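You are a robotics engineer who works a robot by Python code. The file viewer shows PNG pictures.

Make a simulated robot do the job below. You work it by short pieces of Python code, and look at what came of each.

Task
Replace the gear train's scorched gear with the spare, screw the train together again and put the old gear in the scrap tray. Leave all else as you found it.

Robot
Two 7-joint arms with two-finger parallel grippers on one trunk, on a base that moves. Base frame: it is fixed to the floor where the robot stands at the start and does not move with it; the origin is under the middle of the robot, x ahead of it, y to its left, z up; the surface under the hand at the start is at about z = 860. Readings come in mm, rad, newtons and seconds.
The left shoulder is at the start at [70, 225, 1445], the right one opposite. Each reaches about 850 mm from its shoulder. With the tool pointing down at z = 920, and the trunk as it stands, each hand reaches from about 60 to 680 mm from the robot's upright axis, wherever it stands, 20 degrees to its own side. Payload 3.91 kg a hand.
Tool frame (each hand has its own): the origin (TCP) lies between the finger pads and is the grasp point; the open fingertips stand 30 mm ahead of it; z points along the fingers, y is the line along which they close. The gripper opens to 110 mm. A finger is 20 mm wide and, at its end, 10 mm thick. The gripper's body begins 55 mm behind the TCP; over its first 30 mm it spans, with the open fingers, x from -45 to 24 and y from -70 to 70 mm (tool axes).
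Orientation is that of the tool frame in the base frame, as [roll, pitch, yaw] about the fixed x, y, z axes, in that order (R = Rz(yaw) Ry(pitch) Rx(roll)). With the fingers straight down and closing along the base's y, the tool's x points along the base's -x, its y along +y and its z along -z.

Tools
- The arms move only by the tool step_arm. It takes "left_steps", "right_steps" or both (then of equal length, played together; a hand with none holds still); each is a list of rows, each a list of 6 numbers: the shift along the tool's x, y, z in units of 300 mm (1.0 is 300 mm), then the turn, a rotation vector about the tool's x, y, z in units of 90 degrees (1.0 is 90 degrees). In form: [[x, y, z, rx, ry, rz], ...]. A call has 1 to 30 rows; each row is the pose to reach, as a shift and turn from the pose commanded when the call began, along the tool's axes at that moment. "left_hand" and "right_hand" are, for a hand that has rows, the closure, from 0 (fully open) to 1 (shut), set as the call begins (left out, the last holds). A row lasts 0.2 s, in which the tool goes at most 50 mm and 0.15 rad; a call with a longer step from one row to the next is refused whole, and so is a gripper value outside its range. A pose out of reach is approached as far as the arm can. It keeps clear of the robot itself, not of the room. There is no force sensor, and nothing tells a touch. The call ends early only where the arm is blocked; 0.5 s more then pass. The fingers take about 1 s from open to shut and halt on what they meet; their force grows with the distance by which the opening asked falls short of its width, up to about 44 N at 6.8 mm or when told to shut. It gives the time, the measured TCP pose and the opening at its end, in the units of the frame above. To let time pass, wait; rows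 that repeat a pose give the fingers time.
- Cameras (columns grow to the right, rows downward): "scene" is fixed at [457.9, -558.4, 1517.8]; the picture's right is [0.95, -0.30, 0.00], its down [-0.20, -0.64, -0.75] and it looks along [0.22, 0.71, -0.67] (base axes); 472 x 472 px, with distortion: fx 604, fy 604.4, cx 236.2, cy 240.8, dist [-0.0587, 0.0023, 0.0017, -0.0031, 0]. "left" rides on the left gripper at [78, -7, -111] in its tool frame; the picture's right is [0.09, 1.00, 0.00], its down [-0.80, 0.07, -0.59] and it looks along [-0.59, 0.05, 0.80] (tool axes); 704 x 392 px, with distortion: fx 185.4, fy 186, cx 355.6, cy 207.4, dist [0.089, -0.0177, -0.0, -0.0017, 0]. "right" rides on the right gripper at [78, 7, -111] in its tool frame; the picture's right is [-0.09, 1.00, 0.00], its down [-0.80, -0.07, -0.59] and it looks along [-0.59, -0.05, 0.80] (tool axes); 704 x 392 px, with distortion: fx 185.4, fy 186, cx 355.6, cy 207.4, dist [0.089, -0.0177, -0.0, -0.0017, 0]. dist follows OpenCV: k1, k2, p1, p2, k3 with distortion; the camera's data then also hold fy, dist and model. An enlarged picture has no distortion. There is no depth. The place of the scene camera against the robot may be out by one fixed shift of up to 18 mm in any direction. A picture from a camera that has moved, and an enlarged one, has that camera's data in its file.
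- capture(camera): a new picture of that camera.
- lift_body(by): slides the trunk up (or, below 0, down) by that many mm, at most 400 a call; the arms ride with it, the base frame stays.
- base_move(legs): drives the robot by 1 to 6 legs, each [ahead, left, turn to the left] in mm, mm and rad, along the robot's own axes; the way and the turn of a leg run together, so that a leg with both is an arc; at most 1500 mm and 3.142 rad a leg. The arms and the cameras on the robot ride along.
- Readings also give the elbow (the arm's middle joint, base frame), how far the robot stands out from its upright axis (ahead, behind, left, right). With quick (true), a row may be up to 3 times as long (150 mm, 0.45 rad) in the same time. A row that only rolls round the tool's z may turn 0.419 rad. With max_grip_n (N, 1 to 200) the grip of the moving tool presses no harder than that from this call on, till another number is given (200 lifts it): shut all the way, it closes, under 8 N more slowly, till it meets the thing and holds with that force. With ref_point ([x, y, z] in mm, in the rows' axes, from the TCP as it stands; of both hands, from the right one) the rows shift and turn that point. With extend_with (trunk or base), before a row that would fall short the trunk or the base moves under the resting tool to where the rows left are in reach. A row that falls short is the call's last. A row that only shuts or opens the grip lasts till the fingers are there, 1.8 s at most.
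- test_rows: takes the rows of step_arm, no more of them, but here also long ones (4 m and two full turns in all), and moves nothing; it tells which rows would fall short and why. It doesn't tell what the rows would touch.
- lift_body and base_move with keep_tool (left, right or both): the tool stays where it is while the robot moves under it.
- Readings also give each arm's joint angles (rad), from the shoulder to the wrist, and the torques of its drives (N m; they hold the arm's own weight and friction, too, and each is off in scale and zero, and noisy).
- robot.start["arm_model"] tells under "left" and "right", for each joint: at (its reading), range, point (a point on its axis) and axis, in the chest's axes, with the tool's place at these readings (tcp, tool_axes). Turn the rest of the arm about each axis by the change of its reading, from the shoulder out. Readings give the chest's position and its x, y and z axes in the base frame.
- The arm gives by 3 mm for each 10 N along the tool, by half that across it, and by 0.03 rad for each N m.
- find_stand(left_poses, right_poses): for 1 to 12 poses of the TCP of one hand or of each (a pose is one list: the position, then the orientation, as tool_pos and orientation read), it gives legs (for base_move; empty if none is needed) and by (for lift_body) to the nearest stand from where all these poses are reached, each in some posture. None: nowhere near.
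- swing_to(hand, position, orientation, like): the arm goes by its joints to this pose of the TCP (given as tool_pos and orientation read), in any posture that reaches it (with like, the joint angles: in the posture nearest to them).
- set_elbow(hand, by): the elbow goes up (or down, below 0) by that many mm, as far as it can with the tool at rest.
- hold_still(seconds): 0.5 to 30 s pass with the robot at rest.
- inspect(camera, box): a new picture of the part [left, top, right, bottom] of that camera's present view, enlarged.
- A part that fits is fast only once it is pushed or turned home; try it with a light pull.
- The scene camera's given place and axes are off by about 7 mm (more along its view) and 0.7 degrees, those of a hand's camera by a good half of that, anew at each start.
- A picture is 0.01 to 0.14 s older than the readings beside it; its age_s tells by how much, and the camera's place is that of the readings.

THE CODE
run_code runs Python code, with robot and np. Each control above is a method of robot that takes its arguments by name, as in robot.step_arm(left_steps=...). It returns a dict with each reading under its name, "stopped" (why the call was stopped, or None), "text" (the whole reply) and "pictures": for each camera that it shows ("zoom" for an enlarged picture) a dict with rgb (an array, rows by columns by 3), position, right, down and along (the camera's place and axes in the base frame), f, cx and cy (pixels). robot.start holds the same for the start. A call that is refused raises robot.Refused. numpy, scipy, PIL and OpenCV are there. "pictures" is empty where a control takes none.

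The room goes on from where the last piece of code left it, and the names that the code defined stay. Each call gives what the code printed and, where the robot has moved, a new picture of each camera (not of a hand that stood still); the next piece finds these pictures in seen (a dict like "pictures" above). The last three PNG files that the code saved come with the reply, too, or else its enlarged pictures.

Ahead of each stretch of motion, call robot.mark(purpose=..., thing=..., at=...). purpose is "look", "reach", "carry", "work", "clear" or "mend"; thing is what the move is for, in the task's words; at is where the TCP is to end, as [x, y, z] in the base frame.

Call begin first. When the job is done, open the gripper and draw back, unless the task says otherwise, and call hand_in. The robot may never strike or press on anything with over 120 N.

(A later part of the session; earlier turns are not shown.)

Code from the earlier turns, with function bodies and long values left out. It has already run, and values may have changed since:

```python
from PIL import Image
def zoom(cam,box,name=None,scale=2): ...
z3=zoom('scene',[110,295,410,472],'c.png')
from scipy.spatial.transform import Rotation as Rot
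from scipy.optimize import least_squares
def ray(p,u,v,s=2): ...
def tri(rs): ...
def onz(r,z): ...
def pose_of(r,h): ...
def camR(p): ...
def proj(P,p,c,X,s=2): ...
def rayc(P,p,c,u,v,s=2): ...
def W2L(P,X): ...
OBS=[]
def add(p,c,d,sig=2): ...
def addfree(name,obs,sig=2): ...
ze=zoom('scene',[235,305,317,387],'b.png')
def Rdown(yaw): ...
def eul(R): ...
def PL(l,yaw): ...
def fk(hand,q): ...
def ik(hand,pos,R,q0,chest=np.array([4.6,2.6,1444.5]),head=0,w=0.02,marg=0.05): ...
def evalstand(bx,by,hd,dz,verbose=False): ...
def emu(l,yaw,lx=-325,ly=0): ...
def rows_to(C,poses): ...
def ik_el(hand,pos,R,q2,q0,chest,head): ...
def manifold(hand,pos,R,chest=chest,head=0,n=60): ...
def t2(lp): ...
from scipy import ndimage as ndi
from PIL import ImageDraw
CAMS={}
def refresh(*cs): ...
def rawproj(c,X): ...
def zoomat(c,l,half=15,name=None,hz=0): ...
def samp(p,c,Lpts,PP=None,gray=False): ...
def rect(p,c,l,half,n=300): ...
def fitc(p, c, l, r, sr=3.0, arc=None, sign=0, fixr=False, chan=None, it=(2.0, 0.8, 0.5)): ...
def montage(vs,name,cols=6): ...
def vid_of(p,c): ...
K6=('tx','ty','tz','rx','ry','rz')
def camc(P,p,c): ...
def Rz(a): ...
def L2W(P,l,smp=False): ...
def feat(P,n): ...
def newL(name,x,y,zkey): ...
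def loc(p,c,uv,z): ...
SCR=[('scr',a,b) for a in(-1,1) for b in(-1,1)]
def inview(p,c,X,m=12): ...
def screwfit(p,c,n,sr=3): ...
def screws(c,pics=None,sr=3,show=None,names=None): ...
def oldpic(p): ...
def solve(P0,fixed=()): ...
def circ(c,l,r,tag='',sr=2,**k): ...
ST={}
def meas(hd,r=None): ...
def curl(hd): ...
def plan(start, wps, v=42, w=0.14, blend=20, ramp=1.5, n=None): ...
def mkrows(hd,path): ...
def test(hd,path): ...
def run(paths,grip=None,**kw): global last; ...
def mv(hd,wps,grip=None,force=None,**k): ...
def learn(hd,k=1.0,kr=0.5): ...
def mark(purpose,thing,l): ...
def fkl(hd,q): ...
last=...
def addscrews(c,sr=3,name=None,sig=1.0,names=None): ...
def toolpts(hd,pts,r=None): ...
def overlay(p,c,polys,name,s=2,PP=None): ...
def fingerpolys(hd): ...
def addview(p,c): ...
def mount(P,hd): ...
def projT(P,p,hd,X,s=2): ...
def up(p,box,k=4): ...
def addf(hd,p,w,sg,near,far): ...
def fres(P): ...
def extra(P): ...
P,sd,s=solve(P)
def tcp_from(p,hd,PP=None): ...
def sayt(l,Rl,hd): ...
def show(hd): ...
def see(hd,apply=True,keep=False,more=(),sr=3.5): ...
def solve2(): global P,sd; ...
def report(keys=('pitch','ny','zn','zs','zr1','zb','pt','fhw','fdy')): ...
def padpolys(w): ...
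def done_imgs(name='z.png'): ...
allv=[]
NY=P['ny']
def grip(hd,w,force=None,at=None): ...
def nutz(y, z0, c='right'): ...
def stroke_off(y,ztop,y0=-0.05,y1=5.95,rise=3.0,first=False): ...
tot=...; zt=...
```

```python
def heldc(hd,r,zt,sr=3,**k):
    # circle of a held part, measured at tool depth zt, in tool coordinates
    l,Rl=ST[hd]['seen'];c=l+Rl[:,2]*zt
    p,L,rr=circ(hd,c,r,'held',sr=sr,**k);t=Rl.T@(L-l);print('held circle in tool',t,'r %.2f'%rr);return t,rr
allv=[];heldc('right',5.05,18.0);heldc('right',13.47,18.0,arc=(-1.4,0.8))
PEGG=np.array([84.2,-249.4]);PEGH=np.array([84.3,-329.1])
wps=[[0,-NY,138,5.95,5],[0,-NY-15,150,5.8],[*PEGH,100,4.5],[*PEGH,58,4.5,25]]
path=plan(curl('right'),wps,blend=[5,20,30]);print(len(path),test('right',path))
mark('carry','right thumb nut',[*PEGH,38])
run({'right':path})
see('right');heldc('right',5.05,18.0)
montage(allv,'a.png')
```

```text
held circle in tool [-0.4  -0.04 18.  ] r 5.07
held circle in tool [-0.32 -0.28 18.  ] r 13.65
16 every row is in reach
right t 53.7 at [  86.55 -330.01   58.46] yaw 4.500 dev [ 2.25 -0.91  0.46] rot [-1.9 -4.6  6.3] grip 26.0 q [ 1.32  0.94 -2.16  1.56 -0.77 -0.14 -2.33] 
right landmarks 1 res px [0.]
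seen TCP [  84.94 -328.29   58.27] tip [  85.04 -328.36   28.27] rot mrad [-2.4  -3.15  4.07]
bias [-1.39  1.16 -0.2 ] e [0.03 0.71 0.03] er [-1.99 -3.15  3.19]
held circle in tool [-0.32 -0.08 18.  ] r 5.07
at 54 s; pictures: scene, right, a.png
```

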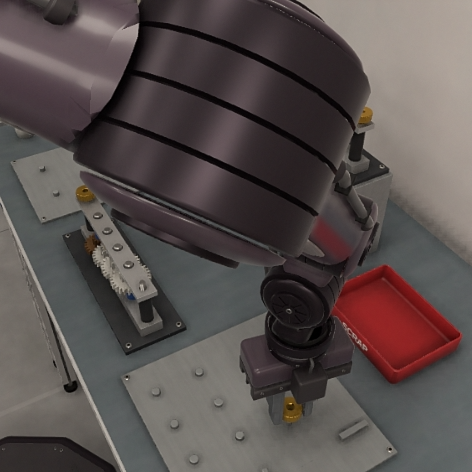

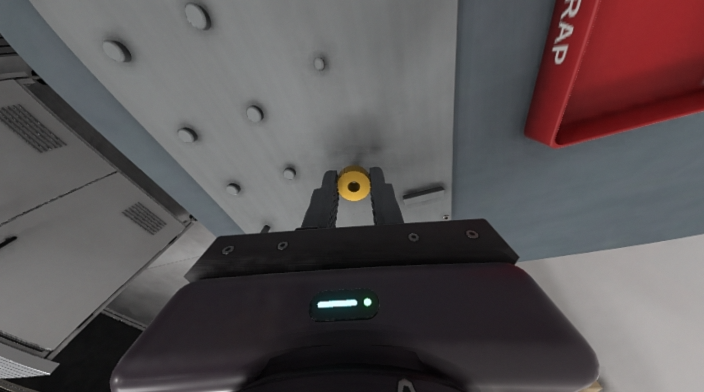

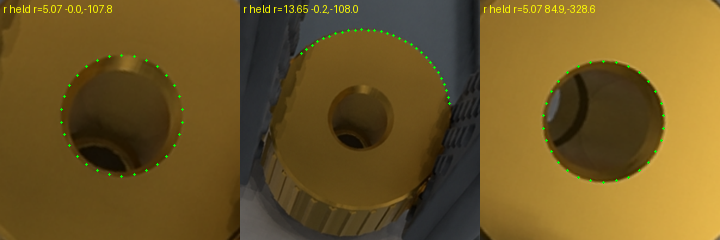

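```python
refresh('scene')
def basearc(c,xy,r,z=4.0,sr=2,fixr=False,p=None):
    o=W2L(P,camc(P,CAMS[c] if p is None else p,c)[0]);a=np.arctan2(o[1]-xy[1],o[0]-xy[0])
    if p is None: p=zoomat(c,[*xy,z],r+6)
    L,rr,vis=fitc(p,c,[*xy,z],r,sr=sr,arc=(a-1.35,a+1.35),sign=1,fixr=fixr);allv.append((f'{c[0]} r={rr:.2f} {L[0]:.1f},{L[1]:.1f}',vis));return p,L,rr
allv=[]
PEG={'a':(-35.2,-211.4),'b':(24.5,-211.4),'c':(-35.2,-263.2),'d':(24.5,-263.2),'e':(-35.2,-315),'f':(24.5,-315),'g':(84.2,-249.4)}
for k,xy in PEG.items():
    basearc('scene',xy,3.3 if k=='g' else 5.25,p=ze if k=='g' else None)
basearc('scene',PEGH,3.3,p=z3)
for k,xy in PEG.items(): basearc('right',xy,3.3 if k=='g' else 5.25)
montage(allv,'a.png',8)
p=zoomat('scene',[*PEGH,25],25,'b.png')
```

```text
at 54 s; pictures: a.png, b.png
```

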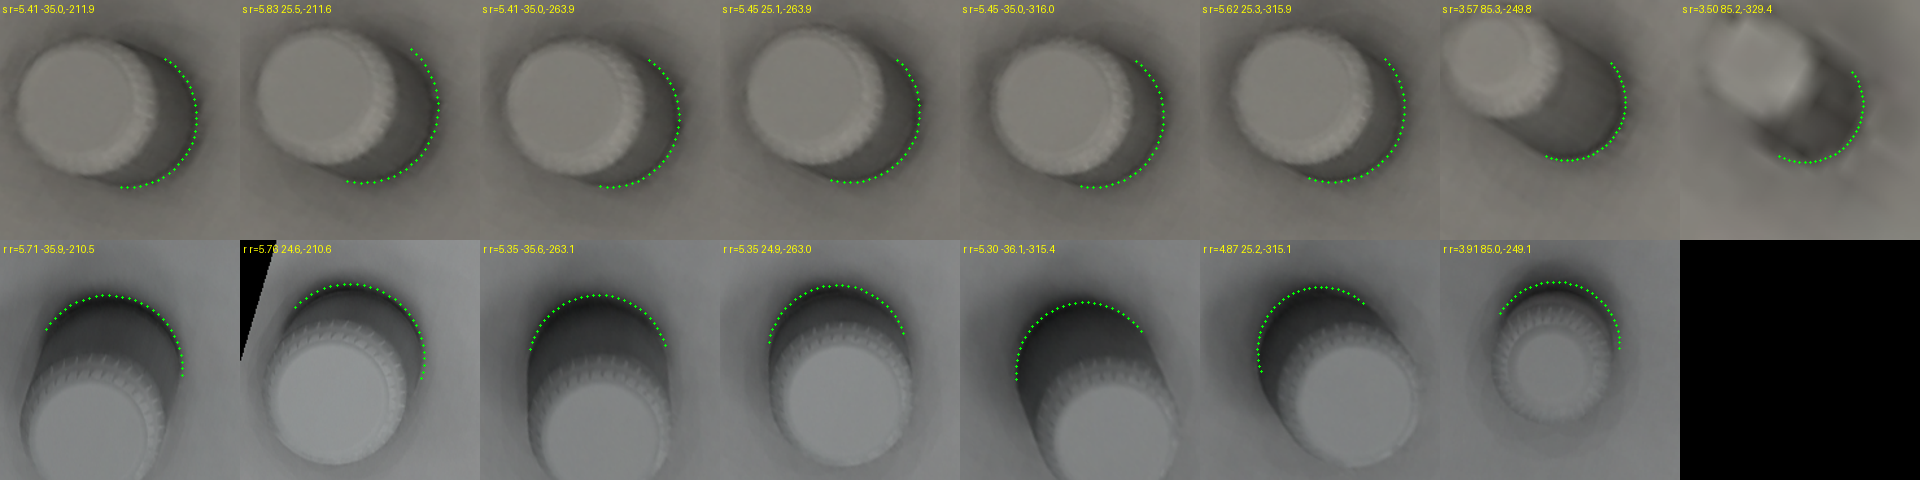

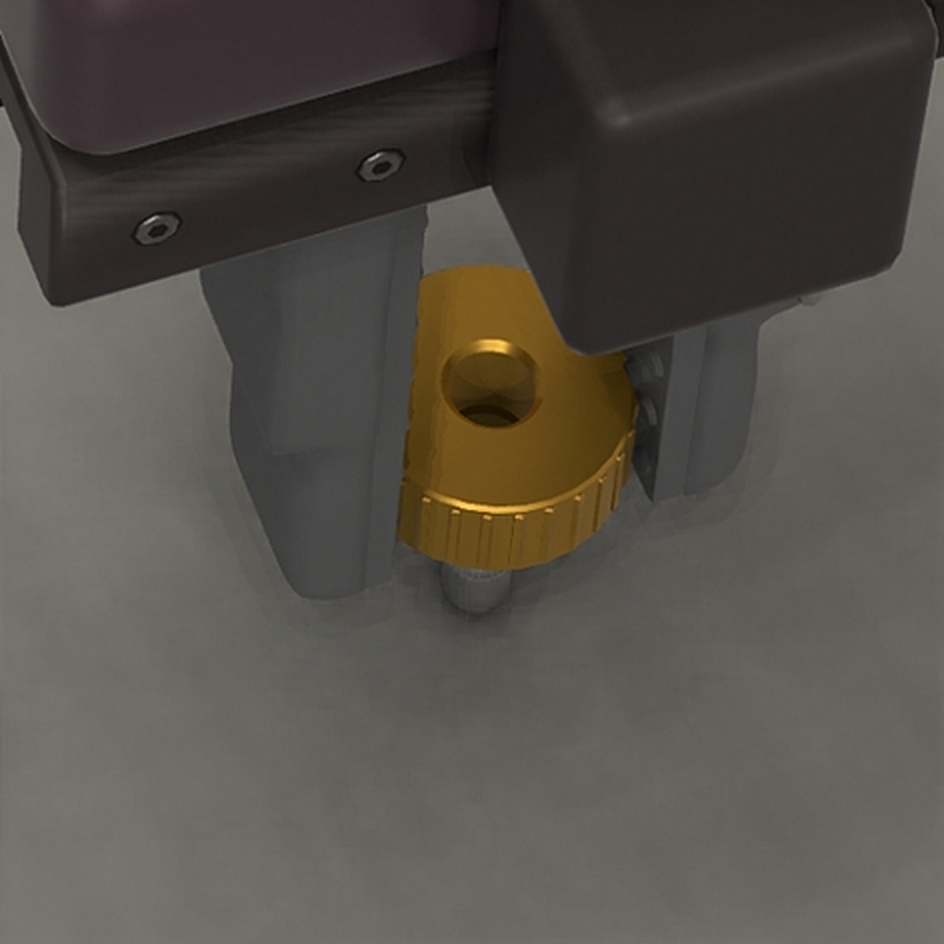

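```python
PEG={'a':(-35.0,-211.9),'b':(25.1,-211.9),'c':(-35.0,-263.9),'d':(25.1,-263.9),'e':(-35.0,-315.95),'f':(25.1,-315.95),'g':(85.15,-249.9),'h':(85.15,-329.9)}
PEGG=np.array(PEG['g']);PEGH=np.array(PEG['h'])
_feat1=feat
def feat(P,n):
    if n[0]=='X': return L2W(P,n[1:])
    return _feat1(P,n)
def visible(hd,l,m=6):
    X=L2W(P,l)
    if not inview(CAMS[hd],hd,X,-60): return False
    u,v=rawproj(hd,X)[0];return m<u<704-m and m<v<215
def pegobs(hd,keys,table=None):
    refresh(hd);out=[]
    for k in keys:
        xy=(table or PEG)[k]
        if not visible(hd,[*xy,4]): continue
        p,L,rr=basearc(hd,xy,3.5 if k in 'gh' else 5.45,fixr=True,sr=2.6);out.append((p,('X',*xy,4.0),proj(P,p,hd,L2W(P,L))[0]))
    return out
allv=[]
see('right',more=pegobs('right','abcdefg'))
mv('right',[[85.2,-329.55,38.1,4.5]],v=7)
see('right',apply=False,more=pegobs('right','abcdefg'));heldc('right',5.05,18.0)
p=zoomat('scene',[*PEGH,15],25,'b.png')
```

```text
right landmarks 8 res px [0.4 0.6 2.6 1.2 1.9 3.  0.7 3.5]
seen TCP [  84.65 -328.82   57.49] tip [  84.85 -328.92   27.49] rot mrad [-3.38 -6.79  7.  ]
bias [-1.69  0.62 -0.98] e [-0.26  0.17 -0.76] er [-2.15 -6.92  6.12]
right t 55.0 at [  83.18 -330.34   37.19] yaw 4.500 dev [-2.02 -0.79 -0.91] rot [ 2.   3.6 -1.7] grip 26.0 q [ 1.28  0.9  -2.16  1.49 -0.74 -0.12 -2.34] 
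right landmarks 7 res px [0.4 2.2 0.6 2.2 1.3 0.7 2.9]
seen TCP [  84.67 -329.86   37.81] tip [  84.52 -329.87    7.81] rot mrad [-0.29  5.14 -1.48]
held circle in tool [-0.32 -0.06 18.  ] r 5.06
at 55 s; pictures: scene, right, b.png
```

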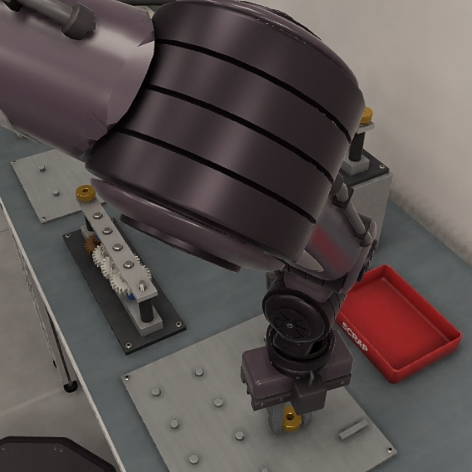

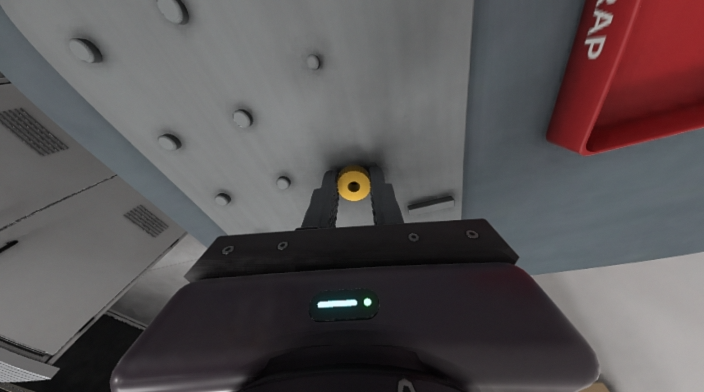

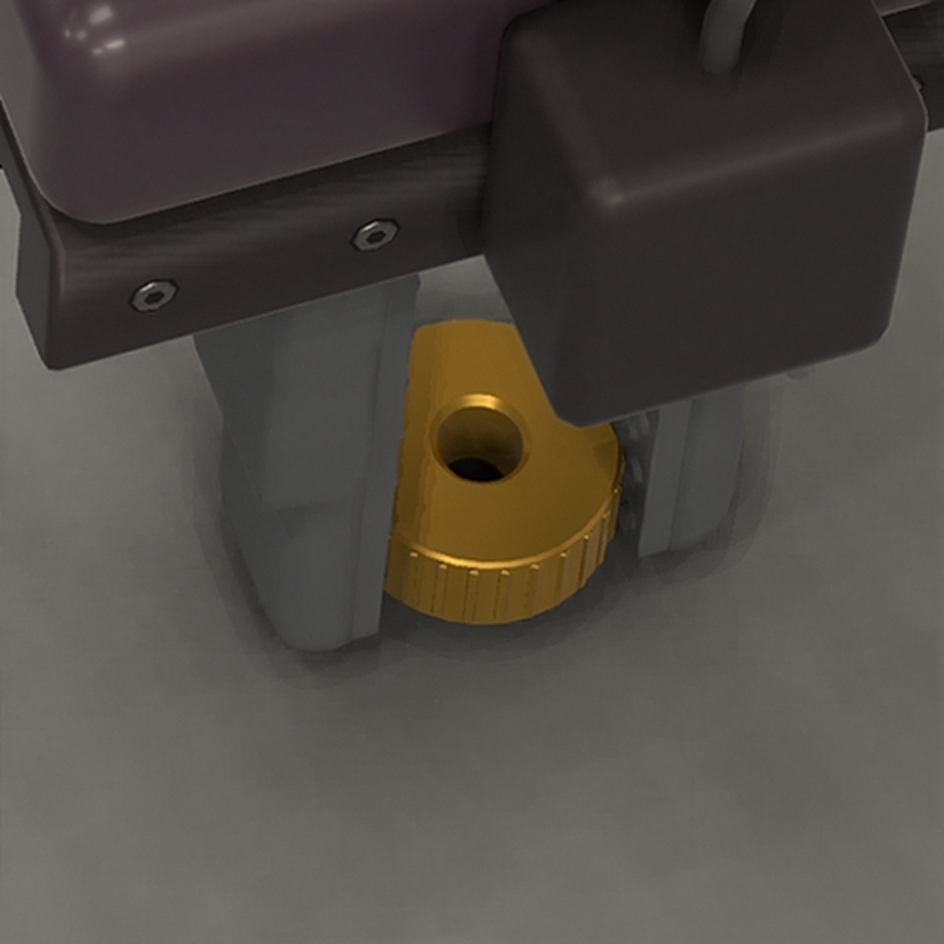

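```python
mark('clear','right thumb nut',[*PEGH,38])
grip('right',42)
ST['right']['er']=np.zeros(3);ST['right']['e']=np.zeros(3)
for y0 in (0.3,0.5,0.7):
    wps=[[85.2,-329.55,75,4.4],[40,-200,165,3.2],[0,NY,165,y0+0.2],[0,NY,132,y0,14]]
    path=plan(curl('right'),wps,blend=[15,50,25],w=0.147)
    print(len(path))
    pa=list(path[2::3])+[[0,NY,116,y] for y in np.linspace(y0,y0+6.3,19)]
    print(y0,len(pa),test('right',pa))
```

```text
right t 55.9 at [  83.73 -330.15   36.99] yaw 4.500 dev [-1.47 -0.6  -1.11] rot [-0.   5.6 -0.7] grip 41.8 q [ 1.28  0.9  -2.16  1.49 -0.74 -0.12 -2.34] 
31
0.3 29 right hand would fall short: row 29 (row 29: the arm would meet the robot's body; short by 0.0 mm and 0.157 rad; another posture of the arm reaches the last pose; with extend_with the robot looks for a place from which the rows are in reach)
30
0.5 29 right hand would fall short: row 29 (row 29: the arm would meet the robot's body; short by 0.0 mm and 0.349 rad; another posture of the arm reaches the last pose; with extend_with the robot looks for a place from which the rows are in reach)
29
0.7 28 right hand would fall short: row 27, 28 (row 27: the arm would meet the robot's body; short by 0.0 mm and 0.209 rad; another posture of the arm reaches the last pose; with extend_with the robot looks for a place from which the rows are in reach)
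at 56 s; pictures: scene, right
```

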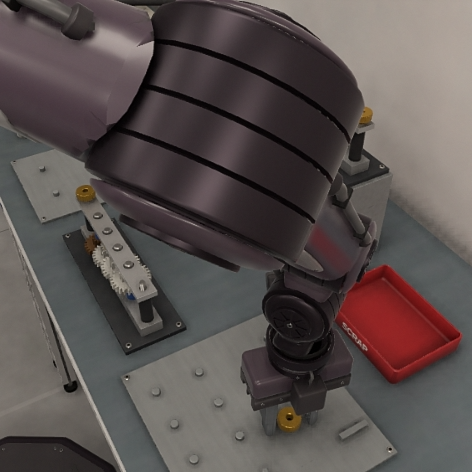

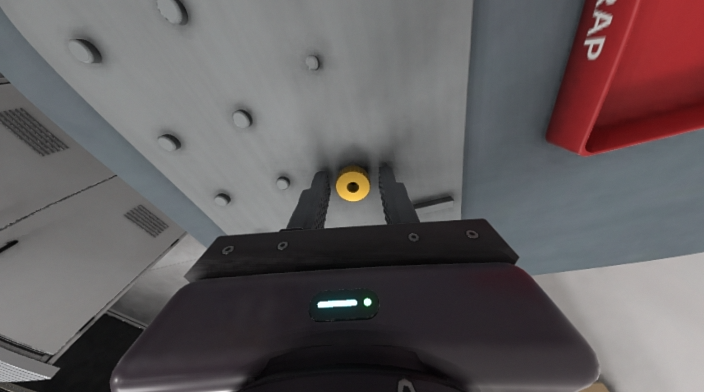

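```python
wps=[[85.2,-329.55,75,4.4],[40,-200,165,3.2],[0,NY,165,0.65],[0,NY,115.3,0.42,16]]
path=plan(curl('right'),wps,blend=[15,50,25],w=0.149,ramp=1.0);print(len(path))
if len(path)>30:
    wps=[[85.2,-329.55,75,4.25],[40,-200,165,3.2],[0,NY,165,0.9],[0,NY,115.3,0.42,16]]
    path=plan(curl('right'),wps,blend=[15,50,25],w=0.149,ramp=1.0);print(len(path))
print(test('right',path[:30]))
mark('reach','left thumb nut',[0,NY,115.3])
run({'right':path})
see('right',apply=False)
p=zoomat('right',[0,NY,95],30,'a.png')
```

```text
30
every row is in reach
right t 62.5 at [ -2.16 109.43 113.29] yaw 0.420 dev [-2.16  1.37 -2.01] rot [-1.9  3.6  3.3] grip 41.8 q [ 1.22 -0.15 -1.92  1.38 -1.22 -0.29  2.69] 
right landmarks 4 res px [0.5 0.2 0.6 0.5]
seen TCP [ -0.36 109.05 114.28] tip [ -0.52 108.93  84.28] rot mrad [-3.89  5.31  1.53]
at 63 s; pictures: scene, right, a.png
```

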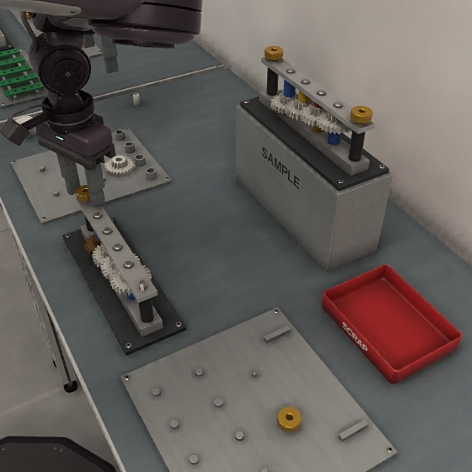

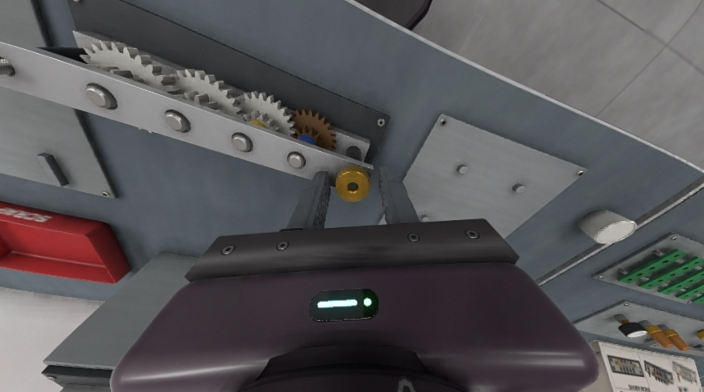

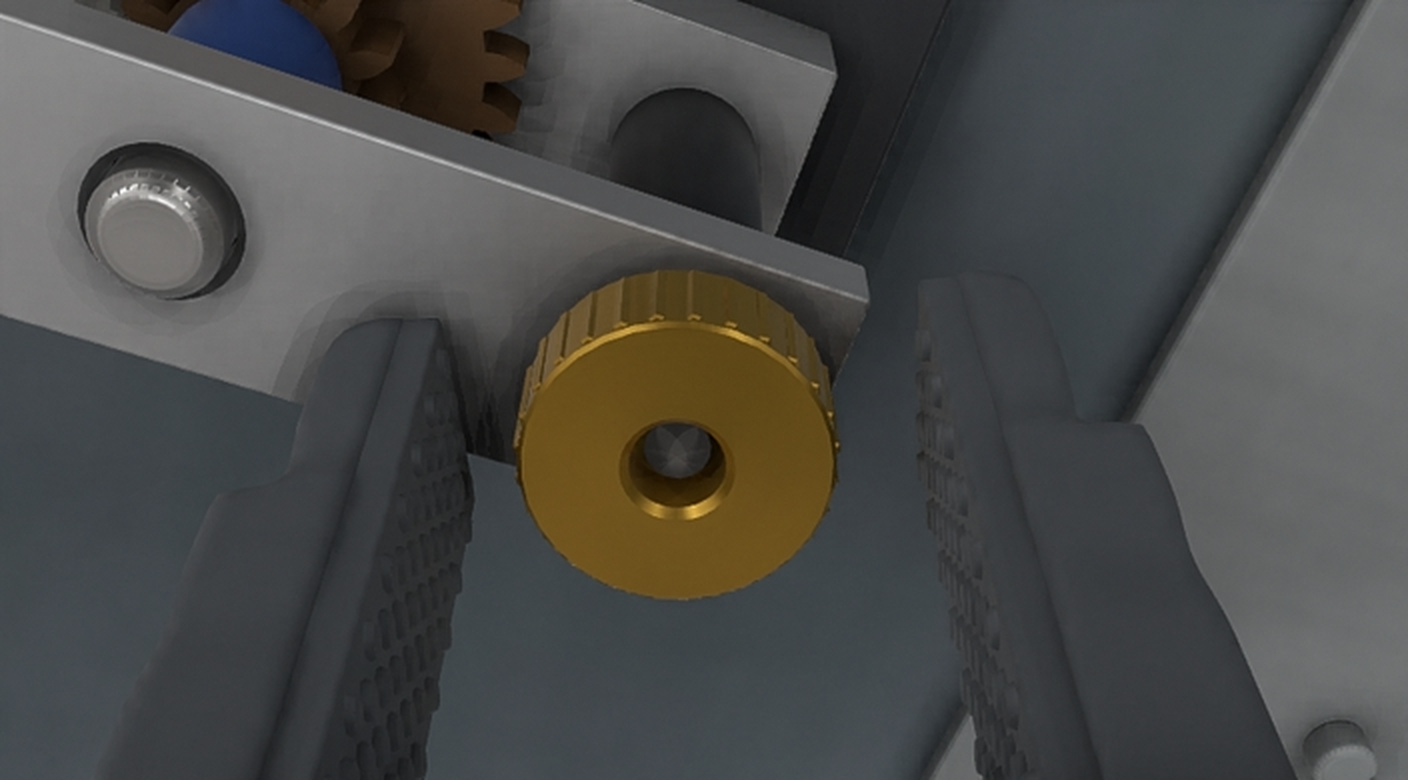

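```python
_see=see
def see(hd,apply=True,**k):
    er=ST[hd]['er'].copy();l,Rl=_see(hd,apply=apply,**k);ST[hd]['er']=er;return l,Rl
see('right')
mark('work','left thumb nut',[0,NY,122])
grip('right',0,at=[0,NY,115.2,0.42])
mv('right',[[0,NY,116.5,6.25]],w=0.41,ramp=2)
see('right',apply=False);zt=nutz(NY,98.6)[2];tot=5.83
for i in range(4):
    z=stroke_off(NY,zt,y0=0.3,y1=6.25,rise=1.4 if i<2 else 3.2);tot+=5.95
    print('== turns %.2f rise %.2f total %.2f'%(tot/2/np.pi,z-zt,z-P['zn']));d=z-zt;zt=z
    if d>1.75 or d<0.6: break
```

```text
right landmarks 4 res px [0.5 0.2 0.7 0.5]
seen TCP [ -0.34 109.04 114.23] tip [ -0.51 108.93  84.23] rot mrad [-3.8   5.48  1.51]
bias [ 0.13  0.24 -0.04] e [-0.34  0.99 -1.07] er [-4.91  4.51  1.51]
right t 63.5 at [  0.12 106.99 116.13] yaw 0.420 dev [ 0.12 -1.06  0.93] rot [1.9 0.2 2.3] grip 26.5 q [ 1.22 -0.14 -1.92  1.4  -1.21 -0.29  2.69] 
right t 67.3 at [  0.12 107.91 116.53] yaw 6.250 dev [ 0.12 -0.14  0.03] rot [ 1.8 -0.7  2.4] grip 25.8 q [ 1.49 -0.28 -2.21  1.47 -0.95 -0.03 -2.92] 
right landmarks 6 res px [1.  0.9 0.5 0.9 1.  1.4]
seen TCP [ -0.34 108.24 116.58] tip [ -0.38 108.27  86.58] rot mrad [0.95 1.42 2.89]
nut top [  0.02 108.2   98.48] r 5.04
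right t 68.0 at [  0.86 106.62 116.93] yaw 6.250 dev [ 0.86 -1.44  0.43] rot [-2.1  2.7 -2.6] grip 36.2 q [ 1.49 -0.28 -2.21  1.47 -0.95 -0.02 -2.91] 
right t 71.8 at [  0.16 107.18 116.83] yaw 0.300 dev [ 0.16 -0.87  0.56] rot [-4.4  4.4  0.3] grip 36.2 q [ 1.07 -0.09 -1.74  1.36 -1.35 -0.46  2.71] 
right t 72.6 at [ -1.9  108.06 117.13] yaw 0.300 dev [-1.9   0.    0.86] rot [3.5 3.2 1.3] grip 26.6 q [ 1.07 -0.09 -1.73  1.37 -1.34 -0.46  2.71] 
right t 76.4 at [  1.02 106.89 117.33] yaw 6.250 dev [ 1.02 -1.16 -0.34] rot [2.8 4.6 0.4] grip 26.6 q [ 1.47 -0.26 -2.18  1.47 -0.97 -0.04 -2.93] 
right landmarks 7 res px [1.4 0.5 0.  1.1 1.2 1.6 1.9]
seen TCP [ -0.87 108.14 117.89] tip [ -0.93 108.24  87.89] rot mrad [ 3.25  2.29 -1.32]
nut top [  0.01 108.12  99.66] r 4.99
== turns 1.87 rise 1.18 total 2.29
right t 77.3 at [ -0.52 107.34 119.33] yaw 6.250 dev [-0.52 -0.72  1.66] rot [0.8 4.2 0.4] grip 35.7 q [ 1.47 -0.26 -2.18  1.47 -0.97 -0.04 -2.93] 
right t 81.0 at [ -0.41 107.82 117.73] yaw 0.300 dev [-0.41 -0.23  0.27] rot [-2.9  1.8 -4.7] grip 35.7 q [ 1.11 -0.1  -1.77  1.37 -1.33 -0.42  2.74] 
right t 82.0 at [ -0.2  106.96 118.13] yaw 0.300 dev [-0.2  -1.1   0.67] rot [-2.5  3.2 -0.7] grip 26.1 q [ 1.11 -0.1  -1.77  1.37 -1.33 -0.42  2.74] 
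right t 85.7 at [ -1.52 108.38 119.33] yaw 6.250 dev [-1.52  0.33  0.47] rot [2.4 1.5 6.4] grip 25.9 q [ 1.5  -0.28 -2.21  1.48 -0.94 -0.02 -2.91] 
right landmarks 8 res px [ 0.7  0.6  0.3  1.4  1.7  1.2 15.1  1.6]
seen TCP [ -1.22 108.13 118.98] tip [ -1.27 108.19  88.98] rot mrad [ 2.27  1.55 -0.06]
nut top [ -0.01 108.01 101.06] r 4.88
== turns 2.82 rise 1.41 total 3.69
right t 86.8 at [  0.26 107.16 119.73] yaw 6.250 dev [ 0.26 -0.89  0.87] rot [ 0.   3.1 -2.6] grip 35.8 q [ 1.5  -0.28 -2.21  1.48 -0.94 -0.02 -2.9 ] 
right t 90.7 at [  0.3  107.36 119.53] yaw 0.300 dev [ 0.3  -0.7   0.67] rot [-0.2  5.6  0.3] grip 35.8 q [ 1.09 -0.09 -1.74  1.37 -1.35 -0.45  2.72] 
right t 91.5 at [  0.11 108.32 119.53] yaw 0.300 dev [0.11 0.27 0.67] rot [-1.9  0.1  1.3] grip 26.6 q [ 1.09 -0.1  -1.75  1.37 -1.35 -0.45  2.73] 
right t 95.3 at [  0.86 109.38 120.53] yaw 6.250 dev [ 0.86  1.33 -1.53] rot [-2.9  1.5  1.4] grip 26.6 q [ 1.48 -0.27 -2.18  1.47 -0.98 -0.04 -2.92] 
right landmarks 7 res px [1.2 0.5 0.2 1.5 1.3 1.8 2. ]
seen TCP [ -0.67 108.3  120.64] tip [ -0.7  108.2   90.64] rot mrad [-3.27  1.18  0.04]
nut top [  0.01 108.11 102.3 ] r 4.88
== turns 3.77 rise 1.24 total 4.93
right t 96.3 at [  1.06 108.42 122.23] yaw 6.250 dev [1.06 0.36 0.17] rot [-2.9  1.5  3.4] grip 36.0 q [ 1.48 -0.27 -2.18  1.47 -0.98 -0.03 -2.93] 
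right t 100.2 at [  0.13 107.5  119.93] yaw 0.300 dev [ 0.13 -0.55 -0.17] rot [-3.   4.  -3.7] grip 36.0 q [ 1.11 -0.1  -1.77  1.38 -1.33 -0.41  2.75] 
right t 101.0 at [ -1.27 108.12 120.93] yaw 0.300 dev [-1.27  0.07  0.83] rot [-2.1  6.9  0.3] grip 25.8 q [ 1.11 -0.1  -1.77  1.38 -1.33 -0.41  2.75] 
right t 104.8 at [  0.18 107.28 124.33] yaw 6.250 dev [ 0.18 -0.77  1.03] rot [4.1 2.8 0.4] grip 25.8 q [ 1.5  -0.27 -2.2   1.49 -0.95 -0.02 -2.91] 
right landmarks 6 res px [0.3 0.9 0.2 0.6 1.5 0.8]
seen TCP [ -1.23 107.67 123.39] tip [ -1.25 107.77  93.39] rot mrad [3.16 0.7  0.11]
nut top [ -0.05 107.69 105.05] r 5.06
== turns 4.72 rise 2.75 total 7.68
at 105 s; pictures: scene, right, a.png
```

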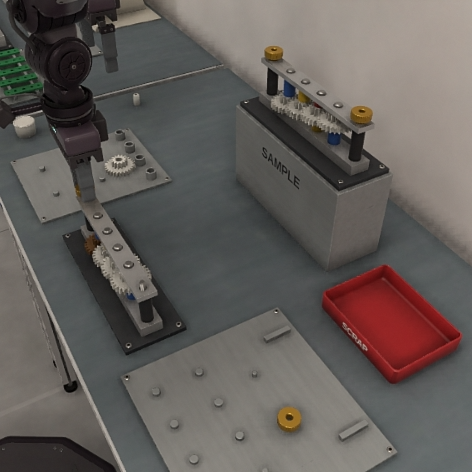

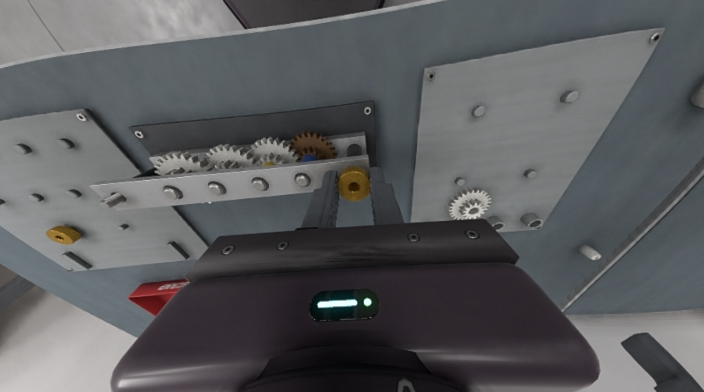

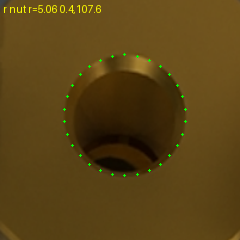

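```python
see('right',apply=False,keep=True);solve2();report()
see('right',apply=False)
allv=[];heldc('right',5.05,18.0)
GP={}
for k,xy in dict(A=(-20,244.5),B=(-20,329),C=(64,244.5),D=(64,329)).items():
    p,L,rr=basearc('right',xy,5.45,sr=3.5,fixr=True);print(k,L)
montage(allv,'a.png')
NY=P['ny'];Y270=1.5*np.pi
wps=[[0,NY,140,6.25,5],[5,NY-20,155,6.1],[60,-170,140,5.0],[*PEGG,100,Y270],[*PEGG,56,Y270,20]]
path=plan(curl('right'),wps,blend=[5,20,40,25]);print(len(path),test('right',path))
ST['right']['e']*=0.5
mark('carry','left thumb nut',[*PEGG,38])
path=plan(curl('right'),wps,blend=[5,20,40,25])
run({'right':path})
see('right',more=pegobs('right','abcdef'));heldc('right',5.05,18.0)
montage(allv,'a.png')
```

```text
right landmarks 7 res px [1.  0.3 0.2 1.  1.  1.6 2.4]
seen TCP [ -1.04 107.59 123.31] tip [ -1.1  107.69  93.31] rot mrad [3.52 2.14 0.1 ]
pitch 39.69+-0.13 | ny 108.10+-0.22 | zn 97.40+-0.23 | zs 85.49+-0.24 | zr1 81.29+-0.22 | zb 21.99+-0.24 | pt 5.87+-0.19 | fhw 9.70+-0.06 | fdy 0.58+-0.12
scene [ 3.31 12.45 -2.03 -3.21 -1.21 -6.5 ] [0.61 0.66 1.67 0.73 0.59 0.45]
left [ 4.02 -1.15 -0.18  2.32  0.34  0.12] [0.43 0.44 0.41 2.72 2.34 1.2 ]
right [ 0.82  3.49 -1.2  -0.19  4.56 -0.55] [0.23 0.24 0.44 1.41 1.27 0.94]
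right landmarks 7 res px [0.1 0.1 0.5 0.3 0.3 0.1 0.1]
seen TCP [ -1.15 107.59 123.55] tip [ -1.22 107.7   93.55] rot mrad [3.69 2.24 0.29]
held circle in tool [-0.95 -0.03 18.  ] r 5.02
A [-19.9  245.76   4.  ]
B [-19.8  330.87   4.  ]
C [ 65.45 245.78   4.  ]
D [ 65.52 331.05   4.  ]
18 every row is in reach
right t 108.7 at [  84.41 -251.36   54.33] yaw 4.712 dev [-0.74 -1.46 -1.67] rot [-1.9 -5.1 -0.1] grip 25.8 q [ 1.32  0.77 -2.16  1.6  -0.81 -0.2  -2.34] 
right landmarks 6 res px [1.1 0.4 0.7 1.1 0.6 2.3]
seen TCP [  83.85 -251.65   54.48] tip [  84.06 -251.54   24.48] rot mrad [ 3.64 -6.82 -2.47]
bias [-0.42 -0.06  0.11] e [-1.47 -1.26 -2.05] er [ 5.04 -5.86 -2.47]
held circle in tool [-0.89 -0.02 18.  ] r 5.02
at 109 s; pictures: scene, right, a.png
```

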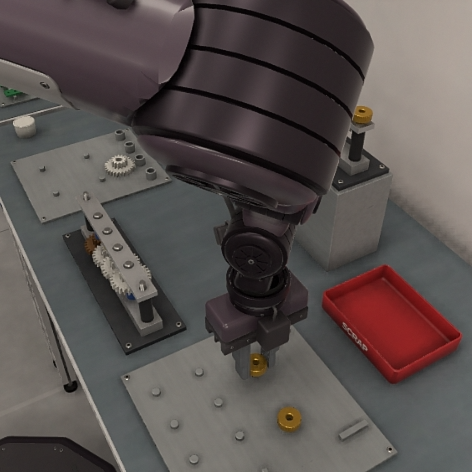

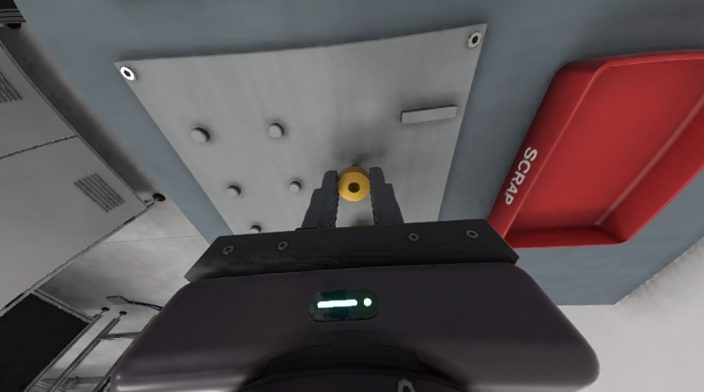

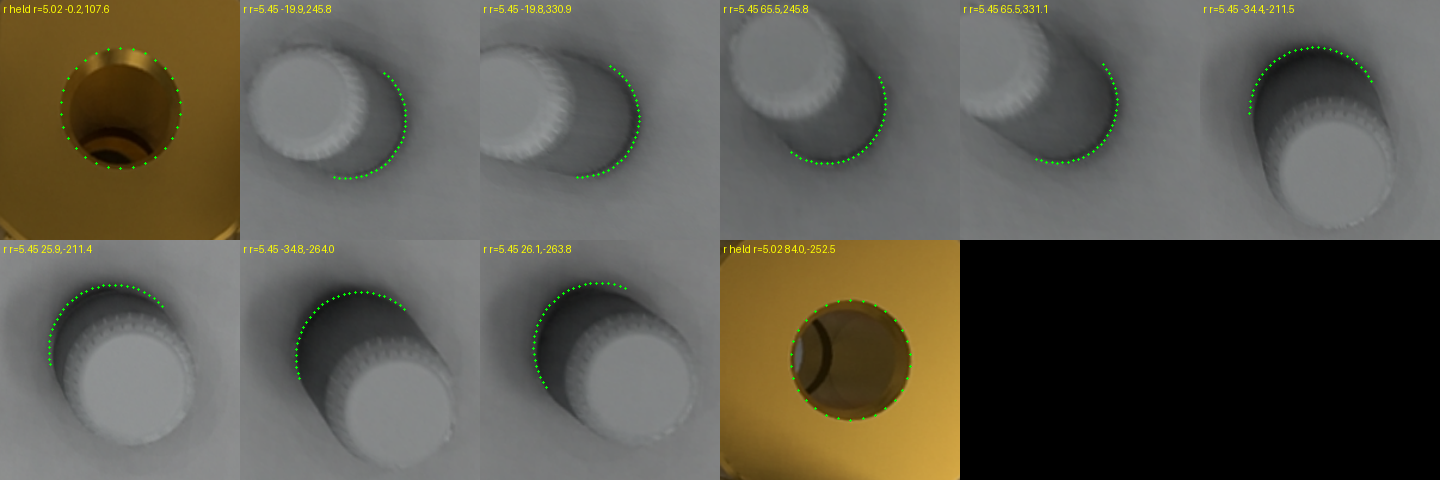

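```python
mv('right',[[85.0,-249.2,49,Y270],[85.0,-249.2,38.2,Y270]],v=6,blend=3)
l,Rl=see('right',apply=False,more=pegobs('right','abcd'));t,_=heldc('right',5.05,18.0);print('nut top',l+Rl@t)
def rectimg(c,l,half,name=None,p=None,n=700,grid=5,hz=0):
    p=p or zoomat(c,l,half,hz=hz);im=Image.fromarray(np.clip(rect(p,c,l,half,n),0,255).astype(np.uint8));dr=ImageDraw.Draw(im,'RGBA');k=n/(2*half)
    for x in np.arange(np.ceil((l[0]-half)/grid)*grid,l[0]+half,grid):
        v=(l[0]+half-x)*k;dr.line([0,v,n,v],fill=(0,255,0,50));dr.text((2,v),'%g'%x,fill=(255,255,0))
    for y in np.arange(np.ceil((l[1]-half)/grid)*grid,l[1]+half,grid):
        u=(l[1]+half-y)*k;dr.line([u,0,u,n],fill=(0,255,0,50));dr.text((u,n-12),'%g'%y,fill=(255,255,0))
    if name: im.save(name)
    return im
montage([('right z12',rectimg('right',[145,-208,12],28)),('scene z12',rectimg('scene',[145,-208,12],28,p=ze))],'a.png')
if l[2]<39.2:
    mark('clear','left thumb nut',[*PEGG,38]);grip('right',42)
```

```text
right t 110.0 at [  84.57 -248.02   39.48] yaw 4.712 dev [-0.43  1.18  1.28] rot [-2.4 -3.2 -0.1] grip 25.8 q [ 1.29  0.74 -2.17  1.55 -0.78 -0.2  -2.35] 
right landmarks 6 res px [4.1 0.5 0.9 1.7 2.  0.9]
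seen TCP [  84.88 -248.01   39.46] tip [  85.08 -248.      9.46] rot mrad [ 0.08 -6.6  -3.27]
held circle in tool [-0.91 -0.02 18.  ] r 5.02
nut top [  84.97 -248.92   21.46]
at 110 s; pictures: scene, right, a.png
```

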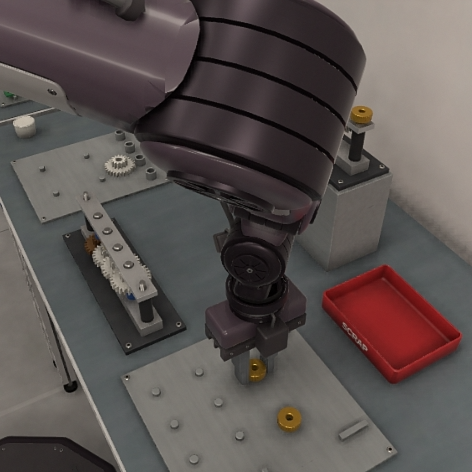

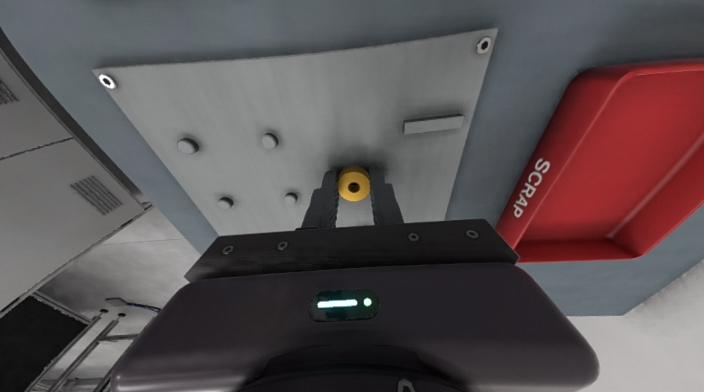

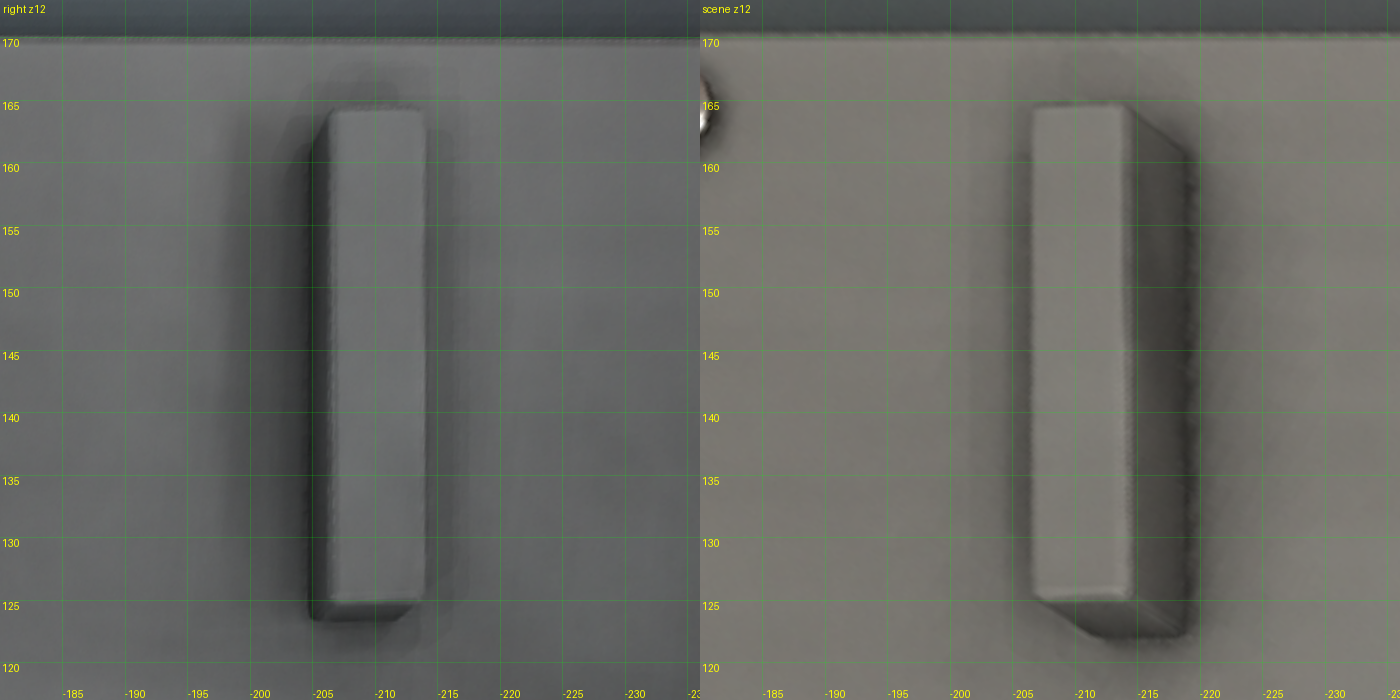

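```python
mark('clear','left thumb nut',[*PEGG,38]);grip('right',42,at=[85.0,-249.6,37.2,Y270])
ST['right']['e']=Rz(P['a'])@np.array([-0.5,0,-0.5])
wps=[[85.0,-249.6,85,Y270],[45,-170,150,Y270],[0,0,150,Y270],[0,0,100,Y270,16]]
path=plan(curl('right'),wps,blend=[20,40,25]);print(len(path),test('right',path))
mark('reach','bridge of the gear train',[0,0,100])
run({'right':path})
see('right',apply=False)
p=zoomat('right',[0,0,80],30,'a.png');refresh('scene');p=zoomat('scene',[0,0,80],40,'b.png')
```

```text
right t 111.0 at [  85.06 -247.21   38.28] yaw 4.712 dev [0.06 2.39 1.08] rot [-2.4 -3.2 -0.1] grip 41.5 q [ 1.28  0.74 -2.17  1.54 -0.78 -0.2  -2.35] 
12 every row is in reach
right t 113.9 at [-0.3   1.6  99.98] yaw 4.712 dev [-0.3   1.6  -0.02] rot [-4.3 -3.6 -0.1] grip 41.5 q [ 1.26  0.18 -2.    1.68 -1.12 -0.36 -1.65] 
Traceback (most recent call last):
  File "code44", line 7, in <module>
    see('right',apply=False)
    ~~~^^^^^^^^^^^^^^^^^^^^^
  File "code41", line 3, in see
    er=ST[hd]['er'].copy();l,Rl=_see(hd,apply=apply,**k);ST[hd]['er']=er;return l,Rl
                                ~~~~^^^^^^^^^^^^^^^^^^^^
  File "code30", line 17, in see
    s_=least_squares(res,np.zeros(6),x_scale=[1,1,1,.003,.003,.003],loss='soft_l1',f_scale=1.5)
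  File "code30", line 16, in res
    return np.r_[np.concatenate([proj(PP,p,hd,feat(P,n))[0]-uv for p,n,uv in obs]),x[:3]/1.5,x[3:]/0.004]
                 ~~~~~~~~~~~~~~^^^^^^^^^^^^^^^^^^^^^^^^^^^^^^^^^^^^^^^^^^^^^^^^^^^
ValueError: need at least one array to concatenate
at 114 s; pictures: scene, right, 596_zoom.png, 597_zoom.png, 598_zoom.png
```

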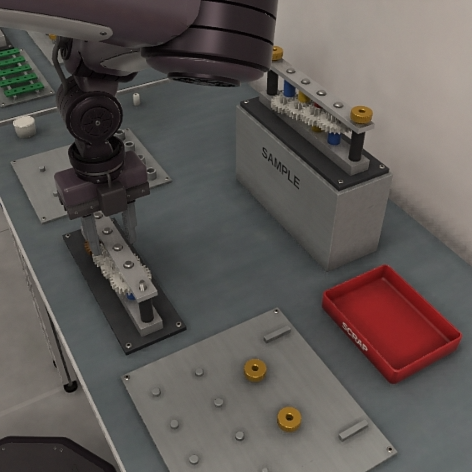

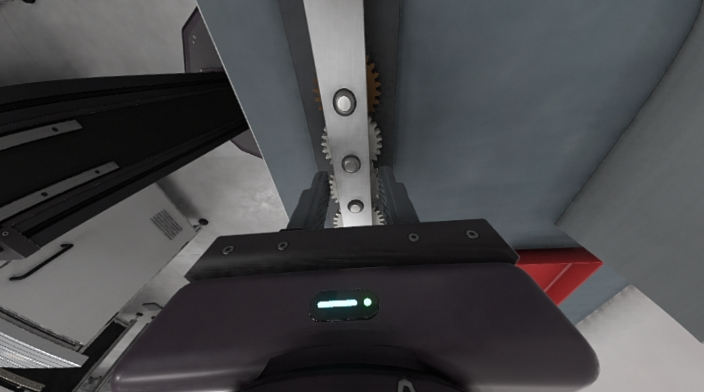

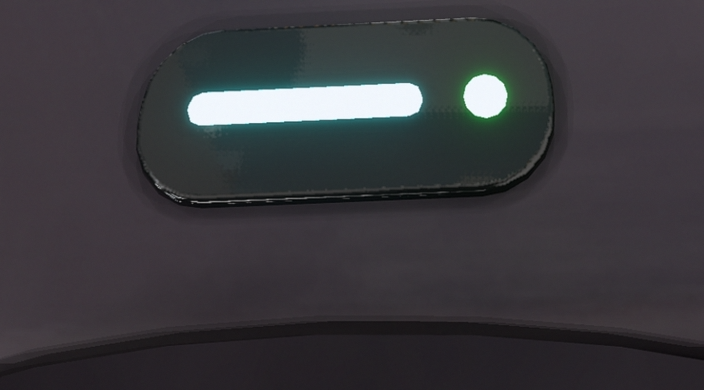

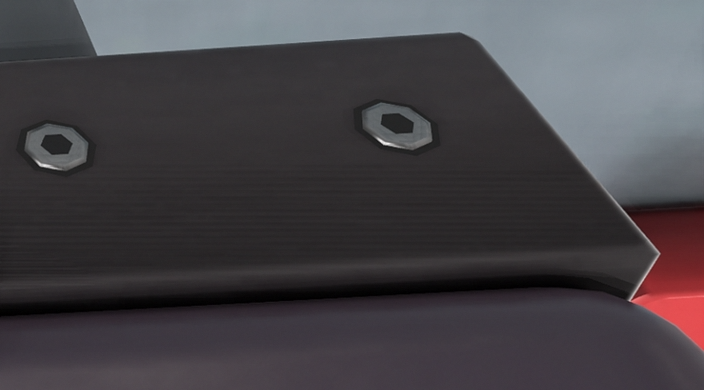

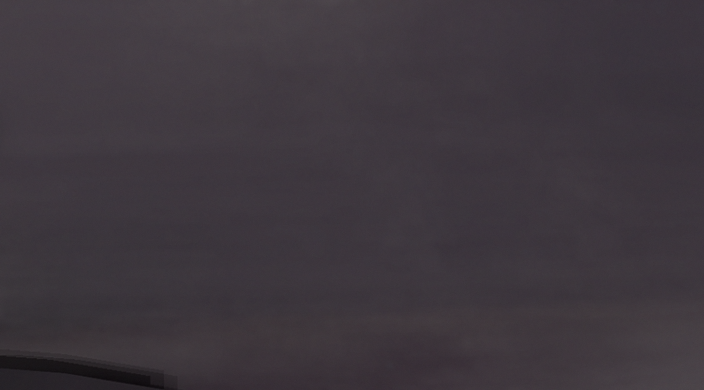

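```python
def edgeobs(hd,A,B,n=4,sr=2.5,sign=0,ln=3.0,p=None):
    A=np.array(A,float);B=np.array(B,float);t=(B-A)/np.linalg.norm(B-A);nr=np.array([t[1],-t[0],0]);out=[]
    for f in np.linspace(0,1,n):
        X=A+(B-A)*f
        if hd!='scene' and not visible(hd,X): continue
        if p is None or not inview(p,hd,L2W(P,X),60): p=zoomat(hd,X,12)
        d=np.arange(-sr-1,sr+1,0.05);a=np.linspace(-ln,ln,15)
        g=samp(p,hd,X+d[:,None,None]*nr+a[None,:,None]*t,gray=True).mean(1)
        gr=ndi.gaussian_filter1d(np.log(g+20),4,order=1);gr=np.abs(gr) if sign==0 else gr*sign;gr[np.abs(d)>sr]=0
        j=gr.argmax()
        if gr[j]<0.004: continue
        uv=proj(P,p,hd,L2W(P,[X+d[j]*nr,X+d[j]*nr+t]));tt=uv[1]-uv[0];tt/=np.linalg.norm(tt)
        out.append((p,('X',*X),uv[0],np.array([-tt[1],tt[0]]),d[j]))
    return out
def circobs(hd,l,r,**k):
    p,L,rr=circ(hd,l,r,**k);return [(p,('X',*l),proj(P,p,hd,L2W(P,L))[0])]
def see(hd,apply=True,keep=False,more=(),sr=3.5,fresh=True,rot=False,scr=True):
    if fresh: refresh(hd)
    pc=CAMS[hd];camc(P,pc,hd);v=pc['_v'];addview(pc,hd)
    names=[n for n in SCR if visible(hd,W2L(P,feat(P,n))) or (inview(pc,hd,feat(P,n),-60) and not 170<rawproj(hd,feat(P,n))[0][0]<530 and rawproj(hd,feat(P,n))[0][1]<270)]
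    o=screws(hd,sr=sr,names=names)[0] if names and scr else []
    obs=[(p,n,uv) for p,c,n,uv,d in o];ns=len(obs);obs+=list(more)
    for ob in obs: camc(P,ob[0],hd)
    vv=set(ob[0]['_v'] for ob in obs)|{v}
    def PPof(x):
        PP=dict(P)
        for w in vv: PP.update({w+k:a for k,a in zip(K6,x)})
        return PP
    def parts(x):
        PP=PPof(x);r=[]
        for ob in obs:
            e=proj(PP,ob[0],hd,feat(P,ob[1]))[0]-ob[2];r.append(e if len(ob)==3 else np.array([e@ob[3]]))
        return r
    wts=[1.0]*ns+[0.5]*(len(obs)-ns)
    def res(x): return np.r_[np.concatenate([a*w for a,w in zip(parts(x),wts)]),x[:3]/1.5,x[3:]/0.003]
    s_=least_squares(res,np.zeros(6),x_scale=[1,1,1,.003,.003,.003],loss='soft_l1',f_scale=1.5)
    P.update(PPof(s_.x))
    J=np.array([(tcp_from(pc,hd,PPof(s_.x+np.eye(6)[i]*1e-4))[0]-tcp_from(pc,hd)[0])/1e-4 for i in range(6)]).T
    sig=np.sqrt(np.diag(J@np.linalg.inv(s_.jac.T@s_.jac)@J.T))
    print(hd,'screws',ns,'res px',np.array([np.abs(a).max() for a in parts(s_.x)]).round(1),'sigma',sig)
    l,Rl=tcp_from(pc,hd);tip,w=sayt(l,Rl,hd)
    if keep:
        for p,n,uv in obs[:ns]: OBS.append((p,hd,n,uv,1.0))
    S=ST[hd];S['seen']=(l,Rl);print('   cmd-nominal',curl(hd),'err',l-curl(hd)[:3])
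    if apply:
        S['b']=l-meas(hd)[0];S['e']=L2W(P,l)-S['p']
        if rot: S['er']=Rot.from_matrix(Rz(P['a'])@Rl@S['R'].T).as_rotvec()
    return l,Rl
print({k:round(P[k],2) for k in ('pw','pl','pt','bw','bl','zb','rw','rl','zr0','zr1','pitch','zs')})
SH=lambda i:(2.5-i)*P['pitch']
refresh('scene','right');allv=[]
for i in (1,2,3,4): print('scene hole',i,circ('scene',[0,SH(i),P['zr1']],7.33,sign=1)[1]-[0,SH(i),0])
e=edgeobs('scene',[-P['pw'],-110,P['pt']],[-P['pw'],100,P['pt']],4)+edgeobs('scene',[P['pw'],-120,P['pt']],[P['pw'],-60,P['pt']],3);print([round(a[4],2) for a in e])
m=[]
for i in (1,2,3): m+=circobs('right',[0,SH(i),P['zr1']],7.33,sign=1,sr=3)
e=edgeobs('right',[-P['pw'],0,P['pt']],[-P['pw'],100,P['pt']],4,sign=-1)+edgeobs('right',[P['pw'],0,P['pt']],[P['pw'],100,P['pt']],4,sign=1);print([round(a[4],2) for a in e])
see('right',apply=False,more=m+e,fresh=False)
montage(allv,'a.png',7)
```

```text
{'pw': np.float64(44.75), 'pl': np.float64(134.85), 'pt': np.float64(5.87), 'bw': np.float64(15.87), 'bl': np.float64(121.81), 'zb': np.float64(21.99), 'rw': np.float64(13.78), 'rl': np.float64(122.06), 'zr0': np.float64(73.57), 'zr1': np.float64(81.29), 'pitch': np.float64(39.69), 'zs': np.float64(85.49)}
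scene hole 1 [ 0.    0.28 81.29]
scene hole 2 [ 0.04  0.14 81.29]
scene hole 3 [ 0.03  0.33 81.29]
scene hole 4 [ 0.06  0.26 81.29]
[np.float64(-1.65), np.float64(-1.65), np.float64(-1.65), np.float64(-1.65), np.float64(-0.0), np.float64(-0.05), np.float64(-0.1)]
[np.float64(0.85), np.float64(0.95), np.float64(0.95), np.float64(0.9), np.float64(1.3), np.float64(1.3), np.float64(1.35), np.float64(2.35)]
right screws 0 res px [ 0.5  0.2  1.   0.2  0.4  0.1  1.5  0.   0.9  1.4 12.6] sigma [0.09 0.11 0.23]
seen TCP [  0.29   1.31 100.57] tip [ 0.36  1.12 70.57] rot mrad [-6.44 -2.29 -1.55]
   cmd-nominal [  0.     0.   100.     4.71] err [0.29 1.31 0.57]
at 114 s; pictures: a.png
```

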